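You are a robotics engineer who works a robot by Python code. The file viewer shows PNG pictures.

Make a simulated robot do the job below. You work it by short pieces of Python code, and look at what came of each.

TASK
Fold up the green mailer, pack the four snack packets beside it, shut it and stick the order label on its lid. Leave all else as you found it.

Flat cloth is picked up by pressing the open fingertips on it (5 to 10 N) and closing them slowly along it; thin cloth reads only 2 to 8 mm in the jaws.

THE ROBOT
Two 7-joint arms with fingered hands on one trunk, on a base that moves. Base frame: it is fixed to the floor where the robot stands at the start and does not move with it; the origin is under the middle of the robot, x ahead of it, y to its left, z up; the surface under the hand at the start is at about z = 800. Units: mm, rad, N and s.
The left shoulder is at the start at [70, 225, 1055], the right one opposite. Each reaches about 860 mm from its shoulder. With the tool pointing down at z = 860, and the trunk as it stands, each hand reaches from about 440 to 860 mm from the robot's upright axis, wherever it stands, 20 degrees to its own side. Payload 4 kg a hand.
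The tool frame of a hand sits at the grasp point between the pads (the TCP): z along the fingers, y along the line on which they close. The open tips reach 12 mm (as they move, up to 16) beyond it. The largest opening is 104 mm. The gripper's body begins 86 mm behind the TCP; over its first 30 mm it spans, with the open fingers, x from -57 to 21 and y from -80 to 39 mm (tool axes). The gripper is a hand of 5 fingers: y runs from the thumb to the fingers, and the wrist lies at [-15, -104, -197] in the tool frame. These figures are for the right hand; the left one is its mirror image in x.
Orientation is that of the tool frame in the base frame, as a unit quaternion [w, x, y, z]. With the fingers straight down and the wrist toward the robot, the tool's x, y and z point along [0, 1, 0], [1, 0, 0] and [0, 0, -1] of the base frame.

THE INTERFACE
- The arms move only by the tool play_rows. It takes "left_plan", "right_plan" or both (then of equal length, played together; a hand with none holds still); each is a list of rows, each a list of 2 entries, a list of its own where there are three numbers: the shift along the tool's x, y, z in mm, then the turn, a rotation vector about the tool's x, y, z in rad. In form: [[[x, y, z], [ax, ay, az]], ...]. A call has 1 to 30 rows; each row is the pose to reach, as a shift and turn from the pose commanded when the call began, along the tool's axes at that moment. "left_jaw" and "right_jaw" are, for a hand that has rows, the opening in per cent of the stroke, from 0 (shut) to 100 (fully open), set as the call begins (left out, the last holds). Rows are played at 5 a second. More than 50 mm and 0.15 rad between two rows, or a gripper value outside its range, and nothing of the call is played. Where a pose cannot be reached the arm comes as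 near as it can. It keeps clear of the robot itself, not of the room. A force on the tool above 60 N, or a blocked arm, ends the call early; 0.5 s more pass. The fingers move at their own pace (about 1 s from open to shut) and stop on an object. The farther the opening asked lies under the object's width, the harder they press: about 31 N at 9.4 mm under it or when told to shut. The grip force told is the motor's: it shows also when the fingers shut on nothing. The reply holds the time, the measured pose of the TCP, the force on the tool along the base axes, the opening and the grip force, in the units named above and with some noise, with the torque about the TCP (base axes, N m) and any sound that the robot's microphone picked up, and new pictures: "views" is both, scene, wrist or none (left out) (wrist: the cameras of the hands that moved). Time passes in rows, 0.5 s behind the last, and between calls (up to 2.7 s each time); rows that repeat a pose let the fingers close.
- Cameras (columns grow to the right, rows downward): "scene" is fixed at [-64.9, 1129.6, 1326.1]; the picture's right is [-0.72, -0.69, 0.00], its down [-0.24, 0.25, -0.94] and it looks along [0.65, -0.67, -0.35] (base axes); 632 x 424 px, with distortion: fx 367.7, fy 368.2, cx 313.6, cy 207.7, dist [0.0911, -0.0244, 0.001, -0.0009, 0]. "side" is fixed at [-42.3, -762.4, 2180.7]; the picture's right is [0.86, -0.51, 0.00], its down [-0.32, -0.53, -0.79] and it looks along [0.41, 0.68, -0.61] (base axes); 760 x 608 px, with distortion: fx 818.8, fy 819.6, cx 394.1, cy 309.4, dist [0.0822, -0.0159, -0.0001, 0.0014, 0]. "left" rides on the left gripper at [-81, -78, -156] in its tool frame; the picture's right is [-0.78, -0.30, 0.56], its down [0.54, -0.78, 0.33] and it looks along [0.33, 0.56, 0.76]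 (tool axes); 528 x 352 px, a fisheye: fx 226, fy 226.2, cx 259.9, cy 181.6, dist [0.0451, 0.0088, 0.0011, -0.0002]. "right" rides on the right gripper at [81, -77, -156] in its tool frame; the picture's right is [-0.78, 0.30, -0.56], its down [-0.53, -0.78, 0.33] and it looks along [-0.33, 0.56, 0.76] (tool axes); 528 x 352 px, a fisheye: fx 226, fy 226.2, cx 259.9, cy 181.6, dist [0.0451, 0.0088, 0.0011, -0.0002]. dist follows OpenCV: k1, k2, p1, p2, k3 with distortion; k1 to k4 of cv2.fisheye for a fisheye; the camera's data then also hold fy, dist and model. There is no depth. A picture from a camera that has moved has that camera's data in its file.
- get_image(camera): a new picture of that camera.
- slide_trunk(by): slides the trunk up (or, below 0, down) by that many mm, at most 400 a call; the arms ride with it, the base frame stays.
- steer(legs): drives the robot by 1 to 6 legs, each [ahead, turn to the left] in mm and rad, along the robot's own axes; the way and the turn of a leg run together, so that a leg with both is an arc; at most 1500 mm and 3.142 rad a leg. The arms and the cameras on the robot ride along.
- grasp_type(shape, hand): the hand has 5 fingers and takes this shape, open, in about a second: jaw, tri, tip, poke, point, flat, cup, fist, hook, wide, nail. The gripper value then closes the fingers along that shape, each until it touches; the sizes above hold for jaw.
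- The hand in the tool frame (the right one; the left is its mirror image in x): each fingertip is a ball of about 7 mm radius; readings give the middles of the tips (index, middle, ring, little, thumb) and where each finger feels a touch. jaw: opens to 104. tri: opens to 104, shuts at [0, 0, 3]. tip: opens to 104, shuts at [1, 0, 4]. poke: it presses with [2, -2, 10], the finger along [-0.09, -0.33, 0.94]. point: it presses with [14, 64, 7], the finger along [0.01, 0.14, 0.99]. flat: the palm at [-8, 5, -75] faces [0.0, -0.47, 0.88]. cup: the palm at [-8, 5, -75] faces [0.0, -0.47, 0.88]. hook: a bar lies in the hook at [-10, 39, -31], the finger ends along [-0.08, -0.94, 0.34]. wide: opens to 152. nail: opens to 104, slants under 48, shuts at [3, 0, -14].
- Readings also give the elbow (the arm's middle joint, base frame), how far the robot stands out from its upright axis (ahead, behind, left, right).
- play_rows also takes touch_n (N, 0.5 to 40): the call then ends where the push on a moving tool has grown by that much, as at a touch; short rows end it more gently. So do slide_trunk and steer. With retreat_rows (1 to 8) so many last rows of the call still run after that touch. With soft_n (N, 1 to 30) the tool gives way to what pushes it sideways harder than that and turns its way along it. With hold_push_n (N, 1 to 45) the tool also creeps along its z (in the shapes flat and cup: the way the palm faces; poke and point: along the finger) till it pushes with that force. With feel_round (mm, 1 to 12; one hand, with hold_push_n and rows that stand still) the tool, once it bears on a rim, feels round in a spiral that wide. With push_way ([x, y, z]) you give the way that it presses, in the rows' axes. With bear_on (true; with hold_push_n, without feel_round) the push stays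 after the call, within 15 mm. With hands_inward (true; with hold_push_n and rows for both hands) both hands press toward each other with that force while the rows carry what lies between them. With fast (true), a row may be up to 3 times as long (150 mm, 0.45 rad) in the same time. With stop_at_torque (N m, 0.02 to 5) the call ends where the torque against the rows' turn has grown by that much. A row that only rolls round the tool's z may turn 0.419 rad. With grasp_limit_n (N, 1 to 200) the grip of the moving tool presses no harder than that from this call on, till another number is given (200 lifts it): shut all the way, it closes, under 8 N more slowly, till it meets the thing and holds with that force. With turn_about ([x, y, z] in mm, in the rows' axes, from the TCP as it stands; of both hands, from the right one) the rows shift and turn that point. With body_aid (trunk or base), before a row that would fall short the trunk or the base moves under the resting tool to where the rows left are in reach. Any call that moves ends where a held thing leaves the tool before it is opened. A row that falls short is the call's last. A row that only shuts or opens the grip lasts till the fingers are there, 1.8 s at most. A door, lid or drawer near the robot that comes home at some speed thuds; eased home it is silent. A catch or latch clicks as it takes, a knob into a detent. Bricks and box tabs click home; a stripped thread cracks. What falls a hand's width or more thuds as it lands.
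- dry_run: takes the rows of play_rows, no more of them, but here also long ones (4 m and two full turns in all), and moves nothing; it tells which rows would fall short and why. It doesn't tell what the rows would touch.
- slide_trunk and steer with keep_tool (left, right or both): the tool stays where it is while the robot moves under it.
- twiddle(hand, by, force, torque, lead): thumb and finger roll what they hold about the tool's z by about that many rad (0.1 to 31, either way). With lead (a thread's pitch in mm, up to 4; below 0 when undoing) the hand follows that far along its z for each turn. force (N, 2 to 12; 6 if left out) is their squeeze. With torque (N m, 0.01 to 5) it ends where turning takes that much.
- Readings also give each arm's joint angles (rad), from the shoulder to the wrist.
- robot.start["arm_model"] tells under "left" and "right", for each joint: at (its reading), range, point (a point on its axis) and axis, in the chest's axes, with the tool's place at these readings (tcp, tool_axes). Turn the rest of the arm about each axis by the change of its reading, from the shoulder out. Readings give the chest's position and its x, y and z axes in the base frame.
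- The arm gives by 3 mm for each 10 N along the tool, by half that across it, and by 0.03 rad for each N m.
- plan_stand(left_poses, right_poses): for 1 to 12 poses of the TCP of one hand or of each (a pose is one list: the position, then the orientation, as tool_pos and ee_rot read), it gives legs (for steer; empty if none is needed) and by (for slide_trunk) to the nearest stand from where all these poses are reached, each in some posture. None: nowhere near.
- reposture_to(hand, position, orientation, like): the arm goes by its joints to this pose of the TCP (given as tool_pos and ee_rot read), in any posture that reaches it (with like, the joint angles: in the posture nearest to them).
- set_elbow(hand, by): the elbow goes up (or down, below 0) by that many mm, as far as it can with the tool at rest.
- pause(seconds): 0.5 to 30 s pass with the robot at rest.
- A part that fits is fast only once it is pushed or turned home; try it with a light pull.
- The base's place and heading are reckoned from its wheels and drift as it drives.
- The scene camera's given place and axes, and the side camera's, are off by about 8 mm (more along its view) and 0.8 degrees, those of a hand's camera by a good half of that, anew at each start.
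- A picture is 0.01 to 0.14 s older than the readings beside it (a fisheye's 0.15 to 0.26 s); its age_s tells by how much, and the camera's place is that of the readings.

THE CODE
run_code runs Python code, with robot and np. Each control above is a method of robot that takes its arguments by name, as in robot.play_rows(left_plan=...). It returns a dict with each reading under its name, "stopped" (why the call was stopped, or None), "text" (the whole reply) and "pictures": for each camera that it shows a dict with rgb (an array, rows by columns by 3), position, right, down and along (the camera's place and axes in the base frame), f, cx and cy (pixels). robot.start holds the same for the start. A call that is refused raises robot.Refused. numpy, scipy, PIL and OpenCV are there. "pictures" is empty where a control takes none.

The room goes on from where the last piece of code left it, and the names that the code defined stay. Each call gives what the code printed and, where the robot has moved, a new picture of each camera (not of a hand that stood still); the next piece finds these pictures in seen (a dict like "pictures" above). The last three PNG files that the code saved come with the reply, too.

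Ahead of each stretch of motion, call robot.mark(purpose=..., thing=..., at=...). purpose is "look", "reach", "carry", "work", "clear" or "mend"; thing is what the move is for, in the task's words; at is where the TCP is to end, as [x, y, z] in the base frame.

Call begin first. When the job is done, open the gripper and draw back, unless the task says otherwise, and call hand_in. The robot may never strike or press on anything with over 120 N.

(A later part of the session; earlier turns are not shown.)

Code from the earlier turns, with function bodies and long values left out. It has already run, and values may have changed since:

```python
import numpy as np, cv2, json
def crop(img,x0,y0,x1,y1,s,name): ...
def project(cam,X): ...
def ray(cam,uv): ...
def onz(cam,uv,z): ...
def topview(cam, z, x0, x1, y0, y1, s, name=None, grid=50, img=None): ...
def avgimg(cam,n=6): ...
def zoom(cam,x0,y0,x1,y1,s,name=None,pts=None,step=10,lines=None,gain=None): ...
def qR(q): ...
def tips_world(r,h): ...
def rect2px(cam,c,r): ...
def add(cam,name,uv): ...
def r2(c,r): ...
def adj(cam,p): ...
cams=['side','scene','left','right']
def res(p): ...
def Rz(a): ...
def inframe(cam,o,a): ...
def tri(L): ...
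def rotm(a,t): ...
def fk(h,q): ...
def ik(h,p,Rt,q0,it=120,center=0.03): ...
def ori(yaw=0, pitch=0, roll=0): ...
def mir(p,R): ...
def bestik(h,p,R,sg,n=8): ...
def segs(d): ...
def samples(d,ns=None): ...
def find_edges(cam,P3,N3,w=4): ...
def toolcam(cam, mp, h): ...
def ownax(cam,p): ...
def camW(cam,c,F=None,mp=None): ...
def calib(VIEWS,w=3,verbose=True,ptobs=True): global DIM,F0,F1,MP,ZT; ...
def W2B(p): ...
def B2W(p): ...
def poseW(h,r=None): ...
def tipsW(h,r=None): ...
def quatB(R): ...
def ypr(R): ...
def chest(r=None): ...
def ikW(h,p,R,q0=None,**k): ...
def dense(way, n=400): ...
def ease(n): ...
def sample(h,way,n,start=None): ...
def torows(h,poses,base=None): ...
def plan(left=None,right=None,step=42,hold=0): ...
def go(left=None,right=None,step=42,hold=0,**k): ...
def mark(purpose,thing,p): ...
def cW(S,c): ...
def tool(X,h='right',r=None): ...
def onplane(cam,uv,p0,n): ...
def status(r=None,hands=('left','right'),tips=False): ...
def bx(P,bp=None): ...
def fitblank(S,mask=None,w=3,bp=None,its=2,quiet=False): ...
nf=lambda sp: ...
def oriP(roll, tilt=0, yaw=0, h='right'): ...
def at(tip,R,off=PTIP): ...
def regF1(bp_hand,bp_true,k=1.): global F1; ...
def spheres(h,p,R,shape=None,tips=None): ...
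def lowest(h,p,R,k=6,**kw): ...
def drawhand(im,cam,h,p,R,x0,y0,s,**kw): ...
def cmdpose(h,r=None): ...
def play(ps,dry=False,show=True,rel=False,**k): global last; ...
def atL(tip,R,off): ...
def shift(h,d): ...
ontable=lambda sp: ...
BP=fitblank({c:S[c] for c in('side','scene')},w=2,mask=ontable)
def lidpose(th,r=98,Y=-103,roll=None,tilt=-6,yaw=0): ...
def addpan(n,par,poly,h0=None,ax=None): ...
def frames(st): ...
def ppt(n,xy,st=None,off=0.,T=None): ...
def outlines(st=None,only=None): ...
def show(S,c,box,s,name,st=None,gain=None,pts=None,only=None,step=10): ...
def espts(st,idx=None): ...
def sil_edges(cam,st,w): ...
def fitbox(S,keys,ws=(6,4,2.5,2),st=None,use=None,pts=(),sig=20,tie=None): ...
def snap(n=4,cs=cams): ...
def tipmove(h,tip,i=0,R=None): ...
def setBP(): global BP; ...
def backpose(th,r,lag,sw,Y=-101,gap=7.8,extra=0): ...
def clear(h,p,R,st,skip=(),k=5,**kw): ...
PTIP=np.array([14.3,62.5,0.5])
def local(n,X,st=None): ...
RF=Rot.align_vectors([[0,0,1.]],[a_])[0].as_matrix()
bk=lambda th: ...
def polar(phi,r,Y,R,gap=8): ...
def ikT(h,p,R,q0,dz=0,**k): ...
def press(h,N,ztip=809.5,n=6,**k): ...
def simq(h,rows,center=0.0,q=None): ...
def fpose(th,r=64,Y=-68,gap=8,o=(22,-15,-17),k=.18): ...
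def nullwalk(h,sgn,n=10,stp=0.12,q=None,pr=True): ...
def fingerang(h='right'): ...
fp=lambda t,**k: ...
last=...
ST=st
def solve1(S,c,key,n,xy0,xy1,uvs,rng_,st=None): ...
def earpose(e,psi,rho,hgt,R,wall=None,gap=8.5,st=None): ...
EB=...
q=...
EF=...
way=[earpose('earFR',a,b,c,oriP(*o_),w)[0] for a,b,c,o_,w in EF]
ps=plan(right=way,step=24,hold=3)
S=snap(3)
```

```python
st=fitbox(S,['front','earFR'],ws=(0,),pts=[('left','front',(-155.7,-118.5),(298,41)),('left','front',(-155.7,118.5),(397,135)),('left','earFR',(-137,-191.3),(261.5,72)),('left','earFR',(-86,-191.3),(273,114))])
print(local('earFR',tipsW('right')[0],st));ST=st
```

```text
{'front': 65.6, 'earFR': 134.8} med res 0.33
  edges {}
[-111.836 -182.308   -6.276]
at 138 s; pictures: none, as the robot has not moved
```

```python
rel_=[(125,56,44,(20,47,21),78),(100,56,42,(20,43,17),81),(72,57,38,(24,36,10),82),(52,62,34,(30,30,4),82)]
way=[earpose('earFR',a,b,c,oriP(*o_),w,gap=10)[0] for a,b,c,o_,w in rel_]
way+=[at(bx([10,-205,832]),oriP(36,25,-4),PTIP),at(bx([85,-216,828]),oriP(40,22,-8),PTIP),at(bx([104,-205,826]),oriP(40,22,-8),PTIP)]
ps=plan(right=way,step=30);ps['right']=[poseW('right')]*5+ps['right']
st={**ST,'earFR':80,'front':82}
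for p,R in ps['right'][8:]: print(clear('right',p,R,st,k=3))
mark('reach','right back ear of the green mailer',way[-1][0])
play(ps,rel=True)
S=snap(3)
ST.update(earFR=78,front=82)
show(S,'left',(170,0,400,200),4,'a.png',gain=.7,step=10,only=['base','front','earFR','back','earBR','outR']);
```

```text
tip0/earFR 5 thtip/earFR 12 f0/earFR 17
tip0/earFR 17 thtip/earFR 25 f0/earFR 31
tip0/earFR 28 tip0/outR 33 thtip/earFR 38
tip0/outR 29 tip0/topR 34 tip0/inR 37
tip0/outR 25 tip0/topR 25 tip0/inR 26
tip0/inR 22 tip0/topR 22 tip0/outR 23
tip0/inR 21 tip0/topR 22 tip0/outR 24
tip0/earBR 19 tip0/inR 20 tip0/topR 21
tip0/earBR 15 tip0/outR 25 tip0/inR 25
tip0/earBR 14 thtip/earBR 21 f0/earBR 23
t 142.5 stopped: None {'left_still pressing with': 30, 'left_touch': [[-3.5, 9.7, 12.4], None, None, None, None]}
  right point p [-106.7 -187.6  860.6] ypr [-31.4 -45.3  58.4] F [ 0.2 -0.   0.8] w 0.1 g 0.0 q [ 0.72  0.8  -0.64  1.56  1.31 -1.07  1.66]
    tips [[-57.7, -209.5, 823.9], [-77.8, -221.6, 858.4]]
at 143 s; pictures: scene, right, side, a.png
```

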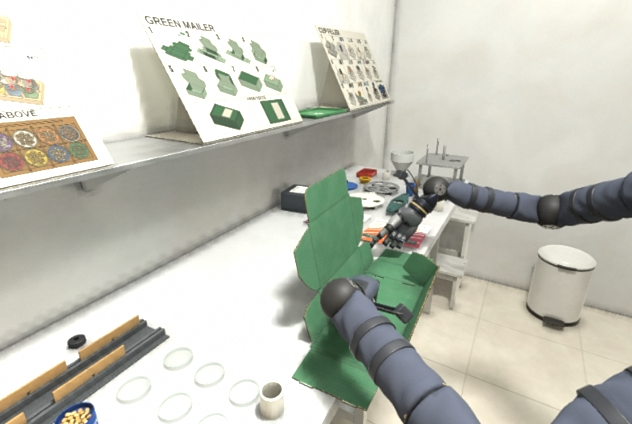

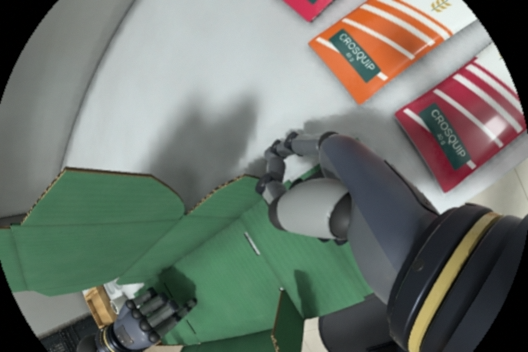

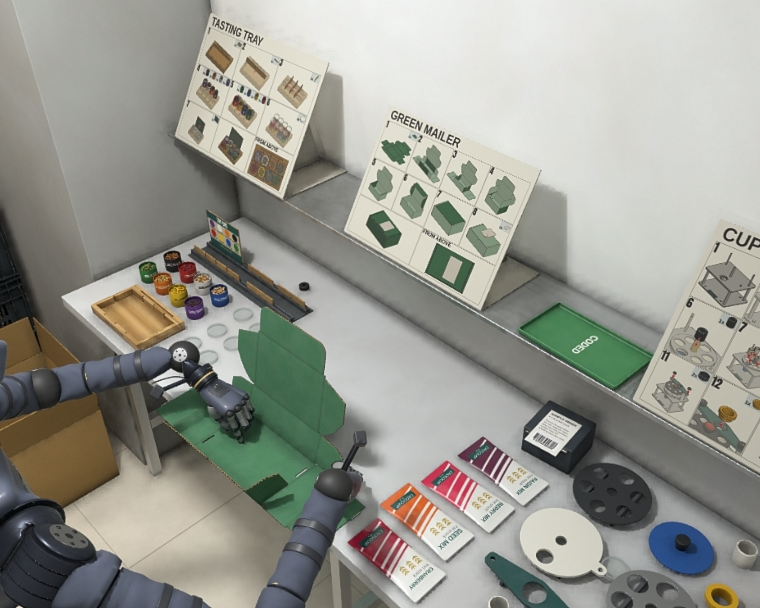

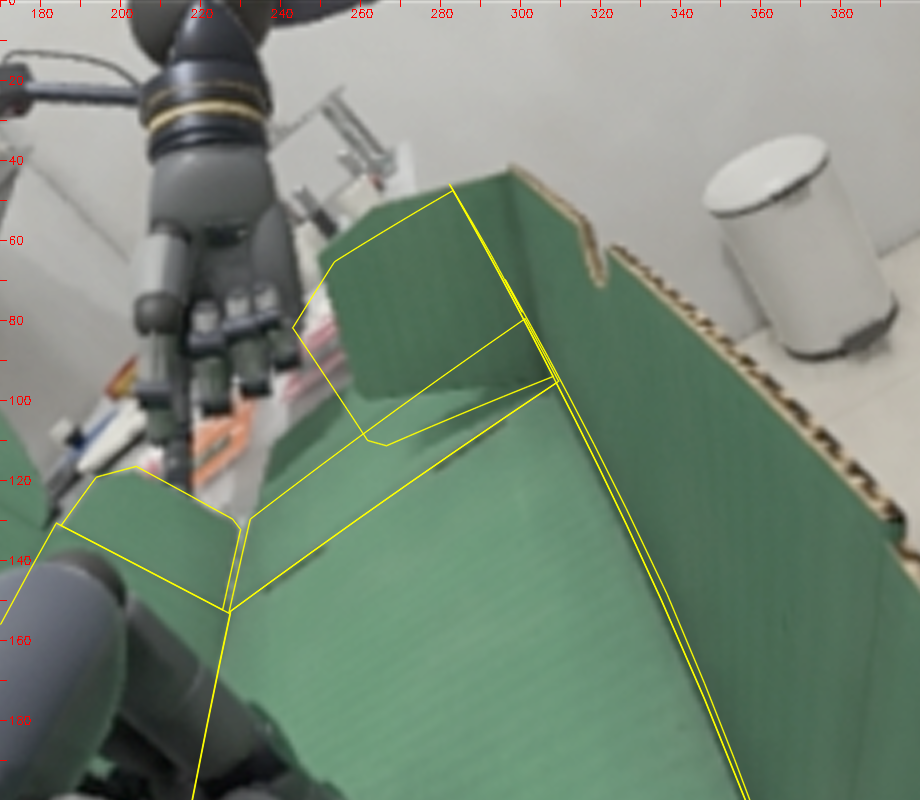

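```python
ST=fitbox(S,['front','earFR'],ws=(0,),pts=[('left','front',(-155.7,-118.5),(298,41)),('left','front',(-155.7,118.5),(397,135)),('left','earFR',(-137,-191.3),(249.5,64)),('left','earFR',(-86,-191.3),(258.5,97))])
ST=fitbox(S,['x','y','yaw','back','lid'],use=['side','scene'],ws=(3,2));setBP()
q=last['right_joint angles']
EB=[(-12,62,24,(40,20,-8),73),(5,60,24,(40,20,-6),76),(25,59,24,(38,22,-3),82),(52,58,28,(32,30,2),81),(80,57,36,(25,40,8),78),(110,55,44,(18,46,14),72),(142,52,48,(15,48,18),62)]
for psi,rho,hg,o_,w in EB:
    (p,R),st=earpose('earBR',psi,rho,hg,oriP(*o_),w);st['earBR']=min(max(psi,0),135);q,e,m,pts=ikW('right',p,R,q,center=.005)
    print(psi,p.round(),q.round(2),round(e,1),clear('right',p,R,st,k=6),'cam',spheres('right',p,R)[1][-1].round())
```

```text
{'front': 65.9, 'earFR': 74.9} med res 0.34
  edges {}
{'x': -169.1, 'y': -8.8, 'yaw': 2.1, 'back': 73.3, 'lid': 4.7} med res 0.31
  edges {'base': 30, 'front': 44, 'lid': 5, 'tuck': 69, 'flapL': 45, 'earFL': 6, 'earBL': 22, 'inL': 42, 'flapR': 45, 'earFR': 19, 'earBR': 15, 'outR': 10, 'inR': 31, 'outL': 2}
-12 [-107. -163.  855.] [ 0.71  0.76 -0.66  1.58  1.27 -1.04  1.71] 0.0 thtip/earBR 0 f0/earBR 4 tip0/earBR 4 th/earBR 19 tip0/outR 22 f0/outR 22 cam [-109. -279. 1020.]
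5 [-126. -166.  861.] [ 0.69  0.81 -0.65  1.64  1.31 -1.04  1.7 ] 0.0 tip0/earBR -3 f0/earBR -3 thtip/earBR 10 tip0/outR 16 f0/outR 21 tip0/topR 22 cam [-124. -283. 1026.]
25 [-148. -165.  866.] [ 0.69  0.85 -0.67  1.7   1.33 -1.1   1.72] 0.0 tip0/earBR 2 thtip/earBR 3 f0/earBR 3 tip0/outR 18 th/earBR 20 tip0/topR 25 cam [-136. -275. 1034.]
52 [-167. -147.  875.] [ 0.84  0.83 -0.78  1.75  1.29 -1.29  1.84] 0.0 thtip/earBR 1 tip0/earBR 2 f0/earBR 10 th/earBR 18 tip0/outR 26 f1/earBR 26 cam [-135. -233. 1056.]
80 [-176. -118.  887.] [ 1.05  0.74 -0.96  1.74  1.26 -1.49  1.97] 0.0 tip0/earBR 2 thtip/earBR 8 f0/earBR 13 f2/earFR 17 tip2/earFR 21 f3/earFR 22 cam [-125. -168. 1076.]
110 [-168.  -85.  899.] [ 1.24  0.6  -1.13  1.62  1.3  -1.59  2.03] 0.0 tip0/earBR 2 f0/earBR 13 thtip/earBR 16 f3/earFR 23 f2/earFR 29 th/earBR 33 cam [-103. -111. 1089.]
142 [-142.  -59.  900.] [ 1.36  0.48 -1.26  1.43  1.35 -1.57  1.97] 0.0 tip0/earBR -5 f0/earBR 6 thtip/earBR 18 tip0/back 31 th/earBR 36 f0/back 36 cam [ -72.  -74. 1089.]
at 143 s; pictures: none, as the robot has not moved
```

```python
EB=[(-12,64,24,(40,13,-8),73),(5,61,24,(40,13,-6),76),(25,60,24,(38,16,-3),82),(52,59,28,(32,27,2),81),(80,57,36,(25,40,8),78),(110,54,43,(18,46,14),72),(140,50,46,(15,48,18),61)]
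way=[earpose('earBR',a,b,c,oriP(*o_),w)[0] for a,b,c,o_,w in EB]
ps=plan(right=way,step=22,hold=3)
mark('work','right back ear of the green mailer',way[-1][0])
play(ps,rel=True,show='both')
S=snap(3)
ST.update(earBR=130,back=62)
ST=fitbox(S,['back','lid'],use=['side','scene'],ws=(10,7,4,2))
show(S,'left',(130,20,360,220),4,'a.png',gain=.7,step=10,only=['base','front','earFR','back','earBR','outR']);
```

```text
t 147.8 stopped: None {'left_mean force': [6.12, -5.26, 29.99], 'left_still pressing with': 30, 'left_touch': [[-3.4, 6.9, 11.0], None, None, None, None], 'right_mean force': [-0.33, -0.92, 0.28], 'right_touch': [[18.6, 68.5, 4.9], None, None, None, None]}
  left poke p [-167.8   49.2  811.2] ypr [-81.9  21.8   0.5] F [ 4.8 -6.  30.1] w 0.2 g 0.1 q [ 0.84  0.51 -0.86  1.38  1.74 -1.05 -1.04]
    tips [[-168.8, 45.5, 808.6], [-177.0, 66.3, 848.1]]
  right point p [-140.3  -62.8  900.4] ypr [-52.7 -40.3  12.7] F [-0.5 -1.   0.2] w 0.1 g 0.0 q [ 1.19  0.41 -0.96  1.42  1.14 -1.75  1.9 ]
    tips [[-98.9, -94.9, 861.9], [-105.5, -90.7, 902.9]]
{'back': 47.3, 'lid': 5.2} med res 0.26
  edges {'base': 23, 'front': 35, 'back': 9, 'lid': 5, 'tuck': 71, 'flapL': 43, 'earFL': 6, 'earBL': 21, 'inL': 41, 'flapR': 40, 'earFR': 13, 'earBR': 18, 'outR': 13, 'inR': 54, 'outL': 1}
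at 148 s; pictures: scene, right, side, a.png
```

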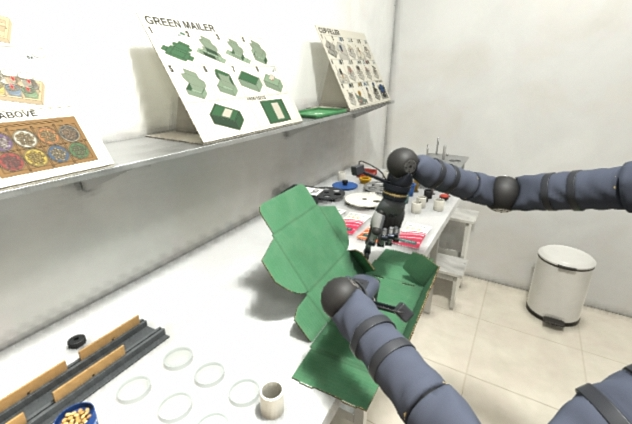

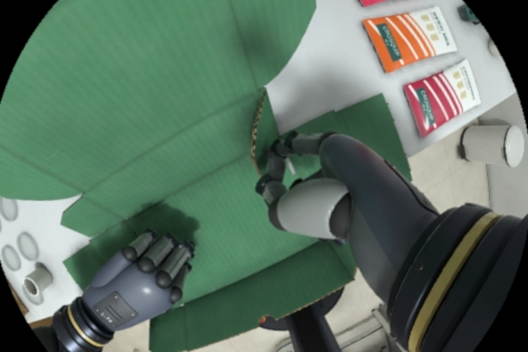

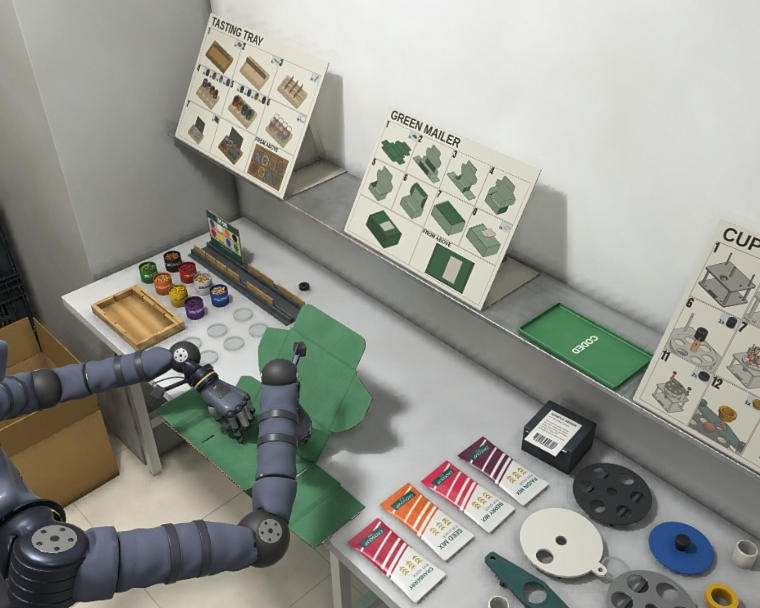

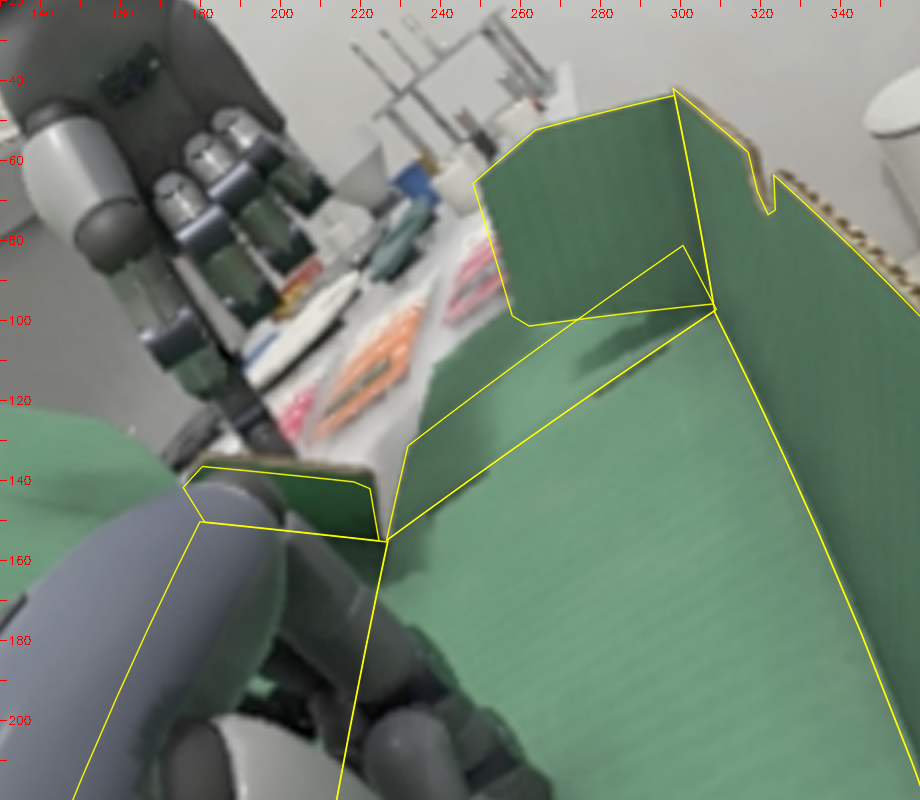

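```python
for a in(115,120,125,130): print(a,local('earBR',tipsW('right')[0],{**ST,'earBR':a}).round(1))
print(solve1(S,'left','earBR','earBR',(90,-191.3),(135,-191.3),[(200,135),(215,136.5)],np.arange(100,140,.5)))
w2=[earpose('earBR',128,54,26,oriP(15,48,18),50)[0],earpose('earBR',141,54,16,oriP(15,48,18),52)[0]]
print(clear('right',*w2[-1],{**ST,'earBR':135,'back':50},k=6))
```

```text
115 [ 114.9 -175.1    6.4]
120 [ 114.9 -175.4    1.5]
125 [ 114.9 -175.3   -3.5]
130 [ 114.9 -174.8   -8.4]
(np.float64(0.216952057569105), np.float64(126.0))
tip0/earBR -4 f0/earBR 10 thtip/earBR 16 tip0/base 30 th/earBR 33 tip0/back 33
at 148 s; pictures: none, as the robot has not moved
```

```python
mark('work','right back ear of the green mailer',w2[-1][0])
go(right=w2,step=12,hold=2,rel=True)
rel_=[(125,55,22,(15,47,17),53),(100,56,26,(18,43,12),56),(74,57,30,(22,36,6),58),(55,62,30,(22,28,0),58)]
way=[earpose('earBR',a,b,c,oriP(*o_),w,gap=10)[0] for a,b,c,o_,w in rel_]
def crook(beta,delta,ins=70,X=-63,dz=0,h='right',s=-1):
    # finger under the inner wall, pad line level; turned by delta about the crook's middle, then by beta about the top crease
    tip=np.array([X,-(283.5-ins),801-8.5+dz]);R=oriP(0)@RF
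    mid=np.array([X,-(283.5-(ins-34)/2),801.]);cr=np.array([X,-204,801.])
    Rd=rotm([1,0,0],-np.radians(delta));Rb=rotm([1,0,0],-np.radians(beta))
    tip=mid+Rd@(tip-mid);R=Rd@R;tip=cr+Rb@(tip-cr);R=Rb@R
    p,R=at(tip,R,PTIP)
    if h=='left': p,R=mir(p,R)
    return bx(p),Rz(BP[2])@R
q=last['right_joint angles'];st={**ST,'earBR':75,'back':58}
for b_,d_,ins,dz in[(0,0,-15,-6),(0,0,30,-5),(0,0,70,-7),(0,0,70,-10),(0,8,70,-8),(20,35,70,-6),(45,25,70,-6),(70,22,70,-6)]:
    p,R=crook(b_,d_,ins,dz=dz);q,e,m,pts=ikW('right',p,R,q,center=.005)
    print(b_,d_,ins,p.round(),q.round(2),round(e,1),'wr',pts[5].round(),clear('right',p,R,{**st,'topR':b_},k=6))
```

```text
t 148.9 stopped: None {'left_mean force': [7.17, -6.74, 29.83], 'left_still pressing with': 30, 'left_touch': [[-5.6, 4.5, 10.4], None, None, None, None], 'right_mean force': [-0.19, -0.61, 0.52], 'right_touch': [[17.5, 69.0, 5.6], None, None, None, None]}
  right point p [-150.5  -59.5  876.4] ypr [-51.9 -40.   13.2] F [-0.5 -1.   0.5] w 0.1 g 0.1 q [ 1.15  0.43 -1.    1.47  1.13 -1.71  1.93]
    tips [[-108.5, -91.2, 838.3], [-115.4, -87.0, 879.2]]
0 0 -15 [-235. -324.  848.] [ 0.59  0.94 -0.52  1.07  2.14 -1.72  1.37] 0.0 wr [-227. -539.  910.] tip0/inR 15 f0/inR 30 thtip/inR 41 f1/inR 55 th/inR 57 f2/inR 64
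0 0 30 [-236. -279.  849.] [ 0.54  0.94 -0.53  1.23  2.16 -1.6   1.46] 0.0 wr [-229. -494.  911.] thtip/inR 4 f0/inR 4 tip0/inR 6 f1/inR 16 th/inR 23 f2/inR 30
0 0 70 [-238. -239.  847.] [ 0.52  0.91 -0.55  1.33  2.14 -1.51  1.53] 0.0 wr [-230. -454.  909.] f0/inR -4 thtip/inR 1 f1/inR 3 tip0/inR 8 tip0/topR 11 palm/inR 12
0 0 70 [-238. -239.  844.] [ 0.52  0.91 -0.56  1.33  2.14 -1.51  1.52] 0.0 wr [-230. -454.  906.] f0/inR -2 thtip/inR -2 f1/inR 2 tip0/inR 11 palm/inR 12 tip0/topR 13
0 8 70 [-238. -233.  840.] [ 0.56  0.95 -0.61  1.42  2.05 -1.46  1.61] 0.0 wr [-231. -437.  932.] f0/inR -5 thtip/inR -2 f1/inR 3 palm/inR 12 tip0/inR 13 th/inR 15
20 35 70 [-239. -213.  818.] [ 0.98  0.93 -1.04  1.76  1.41 -1.61  2.25] 0.0 wr [-236. -285. 1029.] f0/inR -8 thtip/inR -4 f1/inR 3 th/inR 8 palm/inR 17 f2/inR 19
45 25 70 [-239. -202.  825.] [ 1.21  0.84 -1.29  1.8   1.33 -1.74  2.45] 0.0 wr [-239. -217. 1048.] thtip/inR -6 f0/inR -6 f1/inR 3 th/inR 10 palm/inR 13 f2/inR 20
70 22 70 [-239. -191.  819.] [ 1.46  0.61 -1.67  1.75  1.3  -1.89  2.67] 0.0 wr [-242. -121. 1032.] f0/inR -8 thtip/inR -6 f1/inR 3 th/inR 10 palm/inR 11 f2/inR 20
at 149 s; pictures: scene, right, side
```

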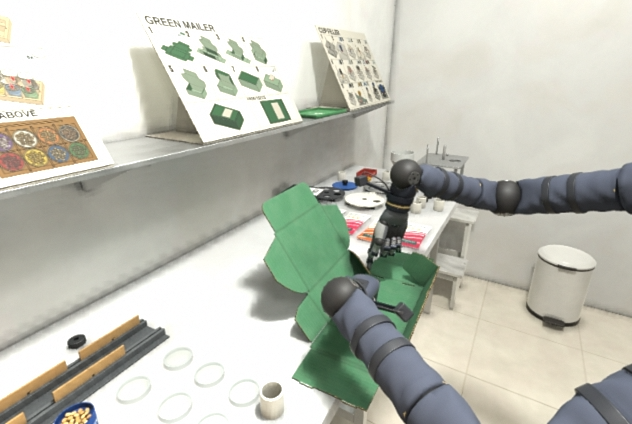

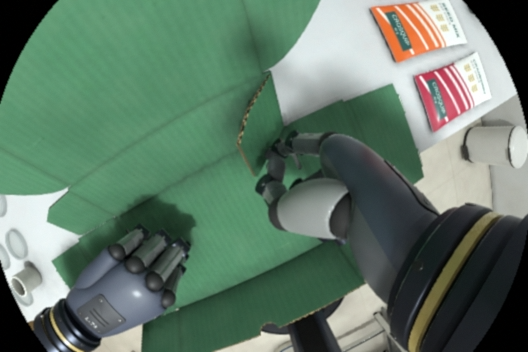

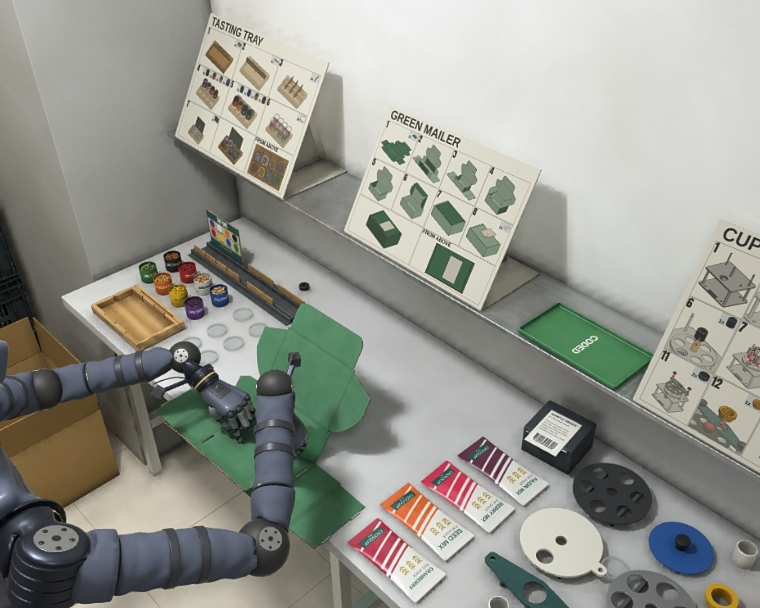

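```python
import inspect
status()
print(ST)
```

```text
t 148.9 stopped: None {'left_mean force': [7.17, -6.74, 29.83], 'left_still pressing with': 30, 'left_touch': [[-5.6, 4.5, 10.4], None, None, None, None], 'right_mean force': [-0.19, -0.61, 0.52], 'right_touch': [[17.5, 69.0, 5.6], None, None, None, None]}
  left poke p [-167.3   47.6  812. ] ypr [-81.9  21.8   0.7] F [ 7.  -7.8 30.4] w 0.2 g 0.0 q [ 0.84  0.51 -0.86  1.38  1.73 -1.05 -1.03]
  right point p [-150.5  -59.5  876.4] ypr [-51.9 -40.   13.2] F [-0.5 -1.   0.5] w 0.1 g 0.1 q [ 1.15  0.43 -1.    1.47  1.13 -1.71  1.93]
{'front': np.float64(65.88906663075205), 'back': np.float64(47.33827797230937), 'lid': np.float64(5.19426098065514), 'tuck': np.float64(3.8872961925102705), 'flapL': np.float64(0.3168481434423793), 'earFL': np.float64(-0.00010189644568505156), 'earBL': np.float64(-1.29140323768966), 'outL': np.float64(0.5073351467443457), 'topL': 0.0, 'inL': 0.0, 'flapR': np.float64(2.1405391378793452), 'earFR': np.float64(74.89584305264489), 'earBR': 130, 'outR': np.float64(-0.25585185984769143), 'topR': 0.0, 'inR': 0.0, 'x': np.float64(-169.14054820630773), 'y': np.float64(-8.803139989158366), 'z': np.float64(801.3393043903347), 'yaw': np.float64(2.059889591375748), 'pitch': np.float64(-0.0019085913655103597), 'roll': np.float64(-0.1496788699764937)}
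at 149 s; pictures: none, as the robot has not moved
```

```python
S=snap(3)
from PIL import Image
print(list(S.keys()), cams)
def big(S,c,s,name):
    im=Image.fromarray(np.clip(S[c]['rgb'],0,255).astype(np.uint8));im=im.resize((int(im.width*s),int(im.height*s)),Image.LANCZOS);im.save(name)
big(S,'side',1.6,'a.png');big(S,'scene',2,'b.png');big(S,'right',2,'c.png')
print(way)
```

```text
['side', 'scene', 'left', 'right'] ['side', 'scene', 'left', 'right']
[(array([-156.274,  -71.417,  888.736]), array([[ 0.868,  0.454, -0.199],
       [ 0.463, -0.6  ,  0.652],
       [ 0.177, -0.659, -0.731]])), (array([-159.951,  -96.093,  895.594]), array([[ 0.886,  0.437, -0.152],
       [ 0.404, -0.57 ,  0.715],
       [ 0.226, -0.696, -0.682]])), (array([-154.397, -124.116,  897.571]), array([[ 0.899,  0.43 , -0.085],
       [ 0.316, -0.503,  0.805],
       [ 0.303, -0.75 , -0.588]])), (array([-144.827, -144.589,  897.747]), array([[ 0.927,  0.375,  0.   ],
       [ 0.176, -0.435,  0.883],
       [ 0.331, -0.819, -0.469]]))]
at 149 s; pictures: a.png, b.png, c.png
```

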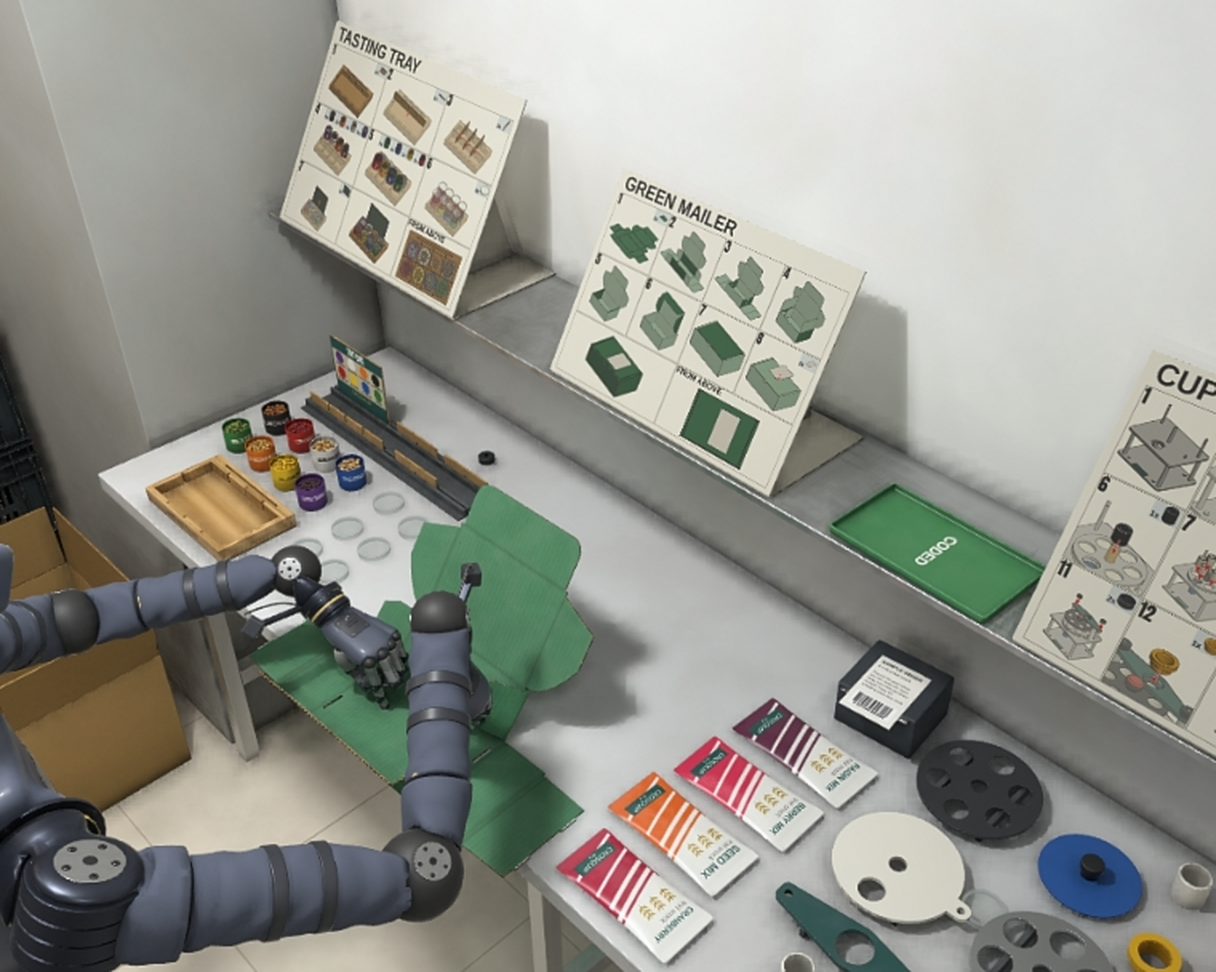

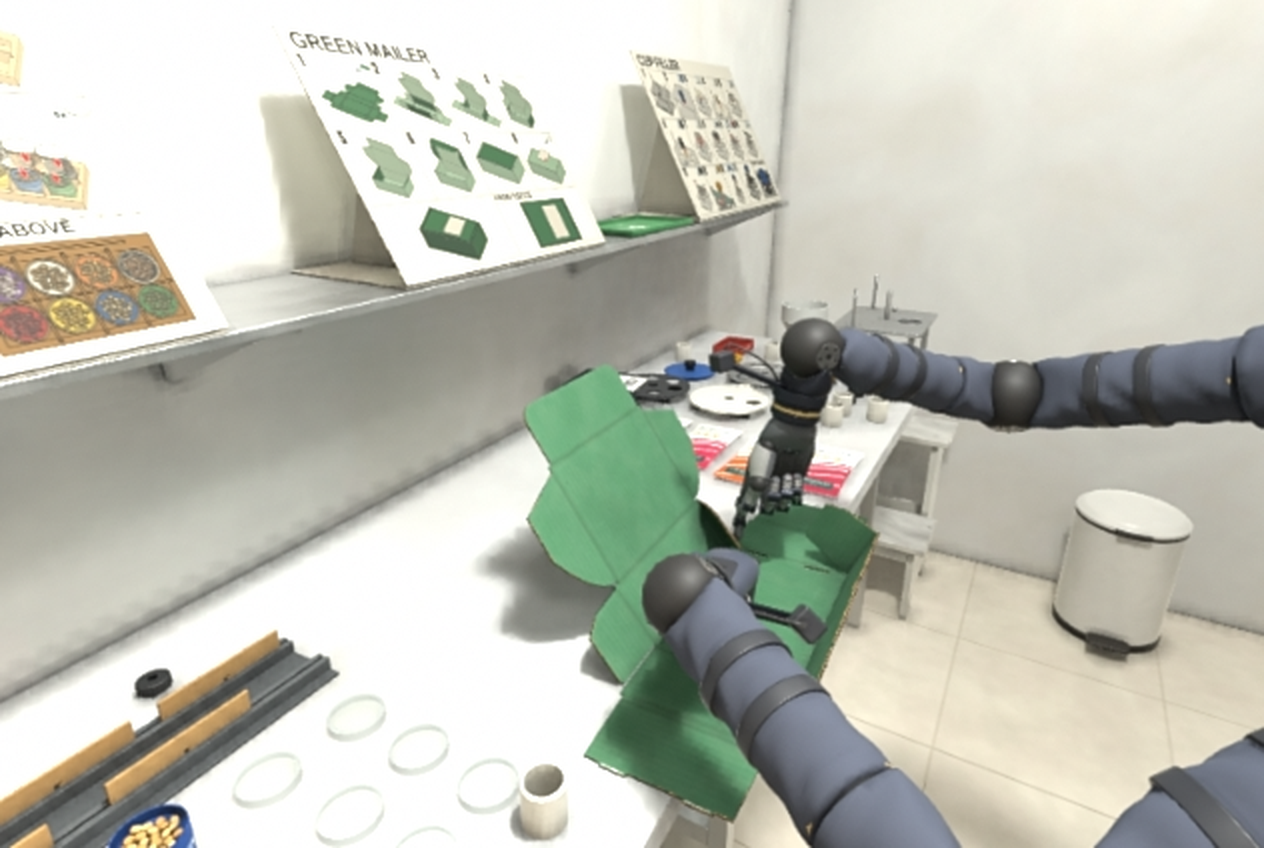

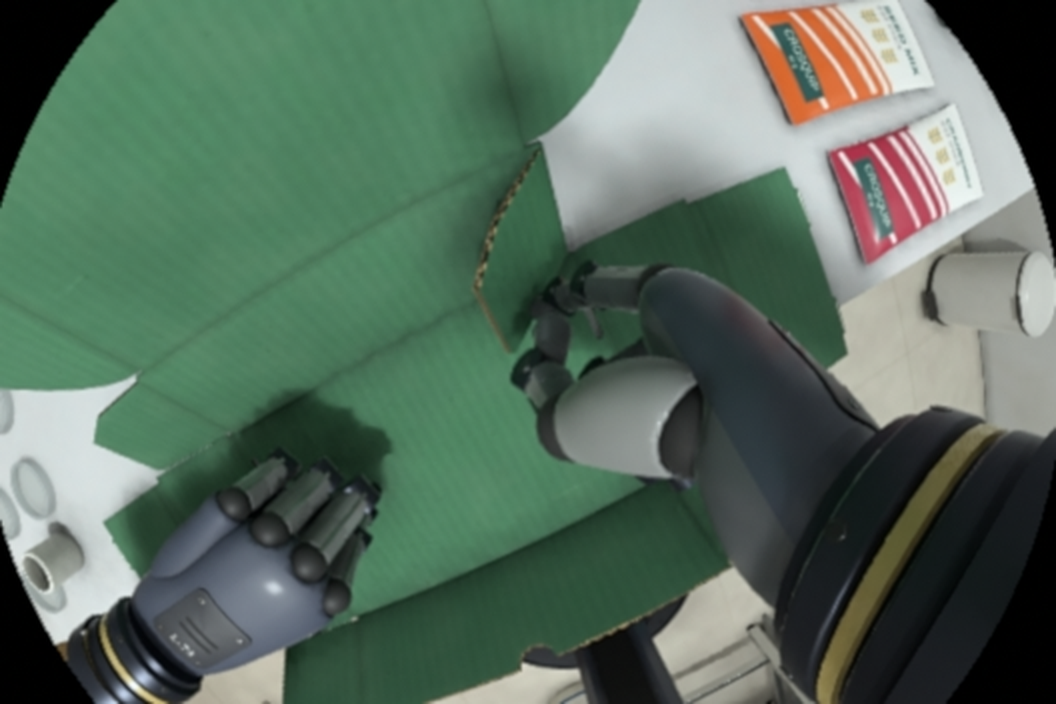

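```python
setBP();print(BP)
pc,Rc=crook(0,0,-15,dz=-6);print(pc.round(1),ypr(Rc).round(1),(pc+Rc@PTIP).round(1))
print(np.round(last['right_fingertips'],1))
st=dict(ST);st['back']=57;st['earBR']=75
w1=way[:3]
m1=at([-150,-215,895],Rz(BP[2])@oriP(0,25,-15)@RF);m2=at([-205,-315,835],Rz(BP[2])@oriP(0,8,-5)@RF)
path=list(way)+[m1,m2,(pc,Rc)]
ps=plan(right=path)
Q=simq('right',ps['right'])
for (p,R),(q,e,pts) in zip(ps['right'],Q):
    n,P,r=spheres('right',p,R);m=P[:,0]+r>-197
    print((p+R@PTIP).round(0),q.round(2),np.round(e,1),'tab %.0f'%((P[m,2]-r[m]).min()-800 if m.any() else 99),clear('right',p,R,st,k=2))
```

```text
[-169.141   -8.803    0.036]
[-234.6 -323.9  847.5] [ 94.1 -78.4 178. ] [-221.4 -309.4  786.5]
[[ 13.9  63.5  -0.4]
 [ -9.9  -7.4 -57.8]
 [-24.3  -8.7 -63.7]
 [-37.   -9.3 -67.4]
 [ 17.1  31.4 -26.8]]
[-116. -104.  850.] [ 1.14  0.47 -0.96  1.52  1.17 -1.73  1.95] 0.0 tab 43 f0/earBR 5 tip0/earBR 14
[-120. -129.  855.] [ 1.08  0.58 -0.89  1.6   1.2  -1.67  1.97] 0.0 tab 48 f0/earBR -9 tip0/earBR -9
[-115. -150.  855.] [ 1.01  0.66 -0.81  1.63  1.25 -1.58  1.95] 0.0 tab 47 tip0/earBR 3 thtip/earBR 8
[-109. -163.  853.] [ 0.95  0.71 -0.75  1.63  1.29 -1.49  1.96] 0.0 tab 45 tip0/earBR 18 thtip/earBR 20
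[-111. -175.  852.] [ 0.9   0.74 -0.7   1.62  1.35 -1.46  1.99] 0.0 tab 44 tip0/earBR 29 thtip/earBR 35
[-118. -184.  860.] [ 0.9   0.75 -0.66  1.61  1.41 -1.49  2.07] 0.0 tab 52 tip0/earBR 35 thtip/earBR 47
[-127. -191.  872.] [ 0.91  0.77 -0.64  1.6   1.48 -1.54  2.17] 0.0 tab 64 tip0/earBR 40 f0/earBR 57
[-137. -199.  885.] [ 0.92  0.78 -0.6   1.59  1.55 -1.58  2.26] 0.0 tab 77 tip0/earBR 51 f0/earBR 68
[-149. -213.  895.] [ 0.9   0.82 -0.55  1.56  1.65 -1.6   2.3 ] 0.0 tab 88 tip0/earBR 69 tip0/earFR 77
[-162. -244.  887.] [ 0.8   0.89 -0.47  1.52  1.76 -1.6   2.15] 0.0 tab 79 tip0/inR 77 tip0/topR 82
[-176. -275.  873.] [ 0.71  0.94 -0.41  1.46  1.85 -1.61  1.99] 0.0 tab 66 tip0/inR 63 f0/inR 67
[-191. -303.  856.] [ 0.63  0.97 -0.36  1.37  1.93 -1.65  1.8 ] 0.0 tab 48 tip0/inR 46 f0/inR 55
[-208. -314.  829.] [ 0.56  0.96 -0.33  1.25  2.   -1.7   1.62] 0.0 tab 51 tip0/inR 26 f0/inR 41
[-217. -312.  802.] [ 0.54  0.91 -0.34  1.14  2.02 -1.75  1.48] 0.0 tab 54 tip0/inR 10 f0/inR 29
[-221. -309.  786.] [ 0.54  0.87 -0.35  1.07  2.02 -1.78  1.41] 0.0 tab 32 tip0/inR 15 f0/inR 30
at 149 s; pictures: none, as the robot has not moved
```

```python
m1=at([-150,-225,880],Rz(BP[2])@oriP(0,25,-15)@RF)
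path=list(way)+[m1,m2,(pc,Rc)]
mark('reach','green mailer: right side wall',pc)
go(right=path,hold=1)
S=snap(3)
ST['back']=57;ST['earBR']=75
ST=fitbox(S,['x','y','yaw','back','lid','earBR','earFR'],use=['side','scene','right']);setBP()
show(S,'side',(140,290,400,570),4,'a.png');show(S,'right',(0,0,528,352),2.2,'b.png');show(S,'scene',(240,170,460,420),4,'c.png')
```

```text
t 152.6 stopped: None {'left_still pressing with': 30, 'left_touch': [[-4.5, 3.8, 9.6], None, None, None, None]}
  right point p [-235.9 -324.1  846.9] ypr [ 93.3 -78.1 177.2] F [-0.4 -0.9  0.4] w 0.1 g 0.1 q [ 0.53  0.88 -0.36  1.07  2.03 -1.78  1.4 ]
    tips [[-222.8, -309.9, 784.8], [-216.5, -341.9, 810.8]]
{'x': -169.3, 'y': -8.4, 'yaw': 2.1, 'back': 49.4, 'lid': 5.1, 'earBR': 70.2, 'earFR': 73.8} med res 0.29
  edges {'base': 30, 'front': 55, 'back': 13, 'lid': 7, 'tuck': 82, 'flapL': 65, 'earFL': 6, 'earBL': 22, 'inL': 46, 'flapR': 45, 'earFR': 31, 'earBR': 30, 'outR': 33, 'inR': 74, 'outL': 1}
at 153 s; pictures: scene, right, side, a.png, b.png, c.png
```

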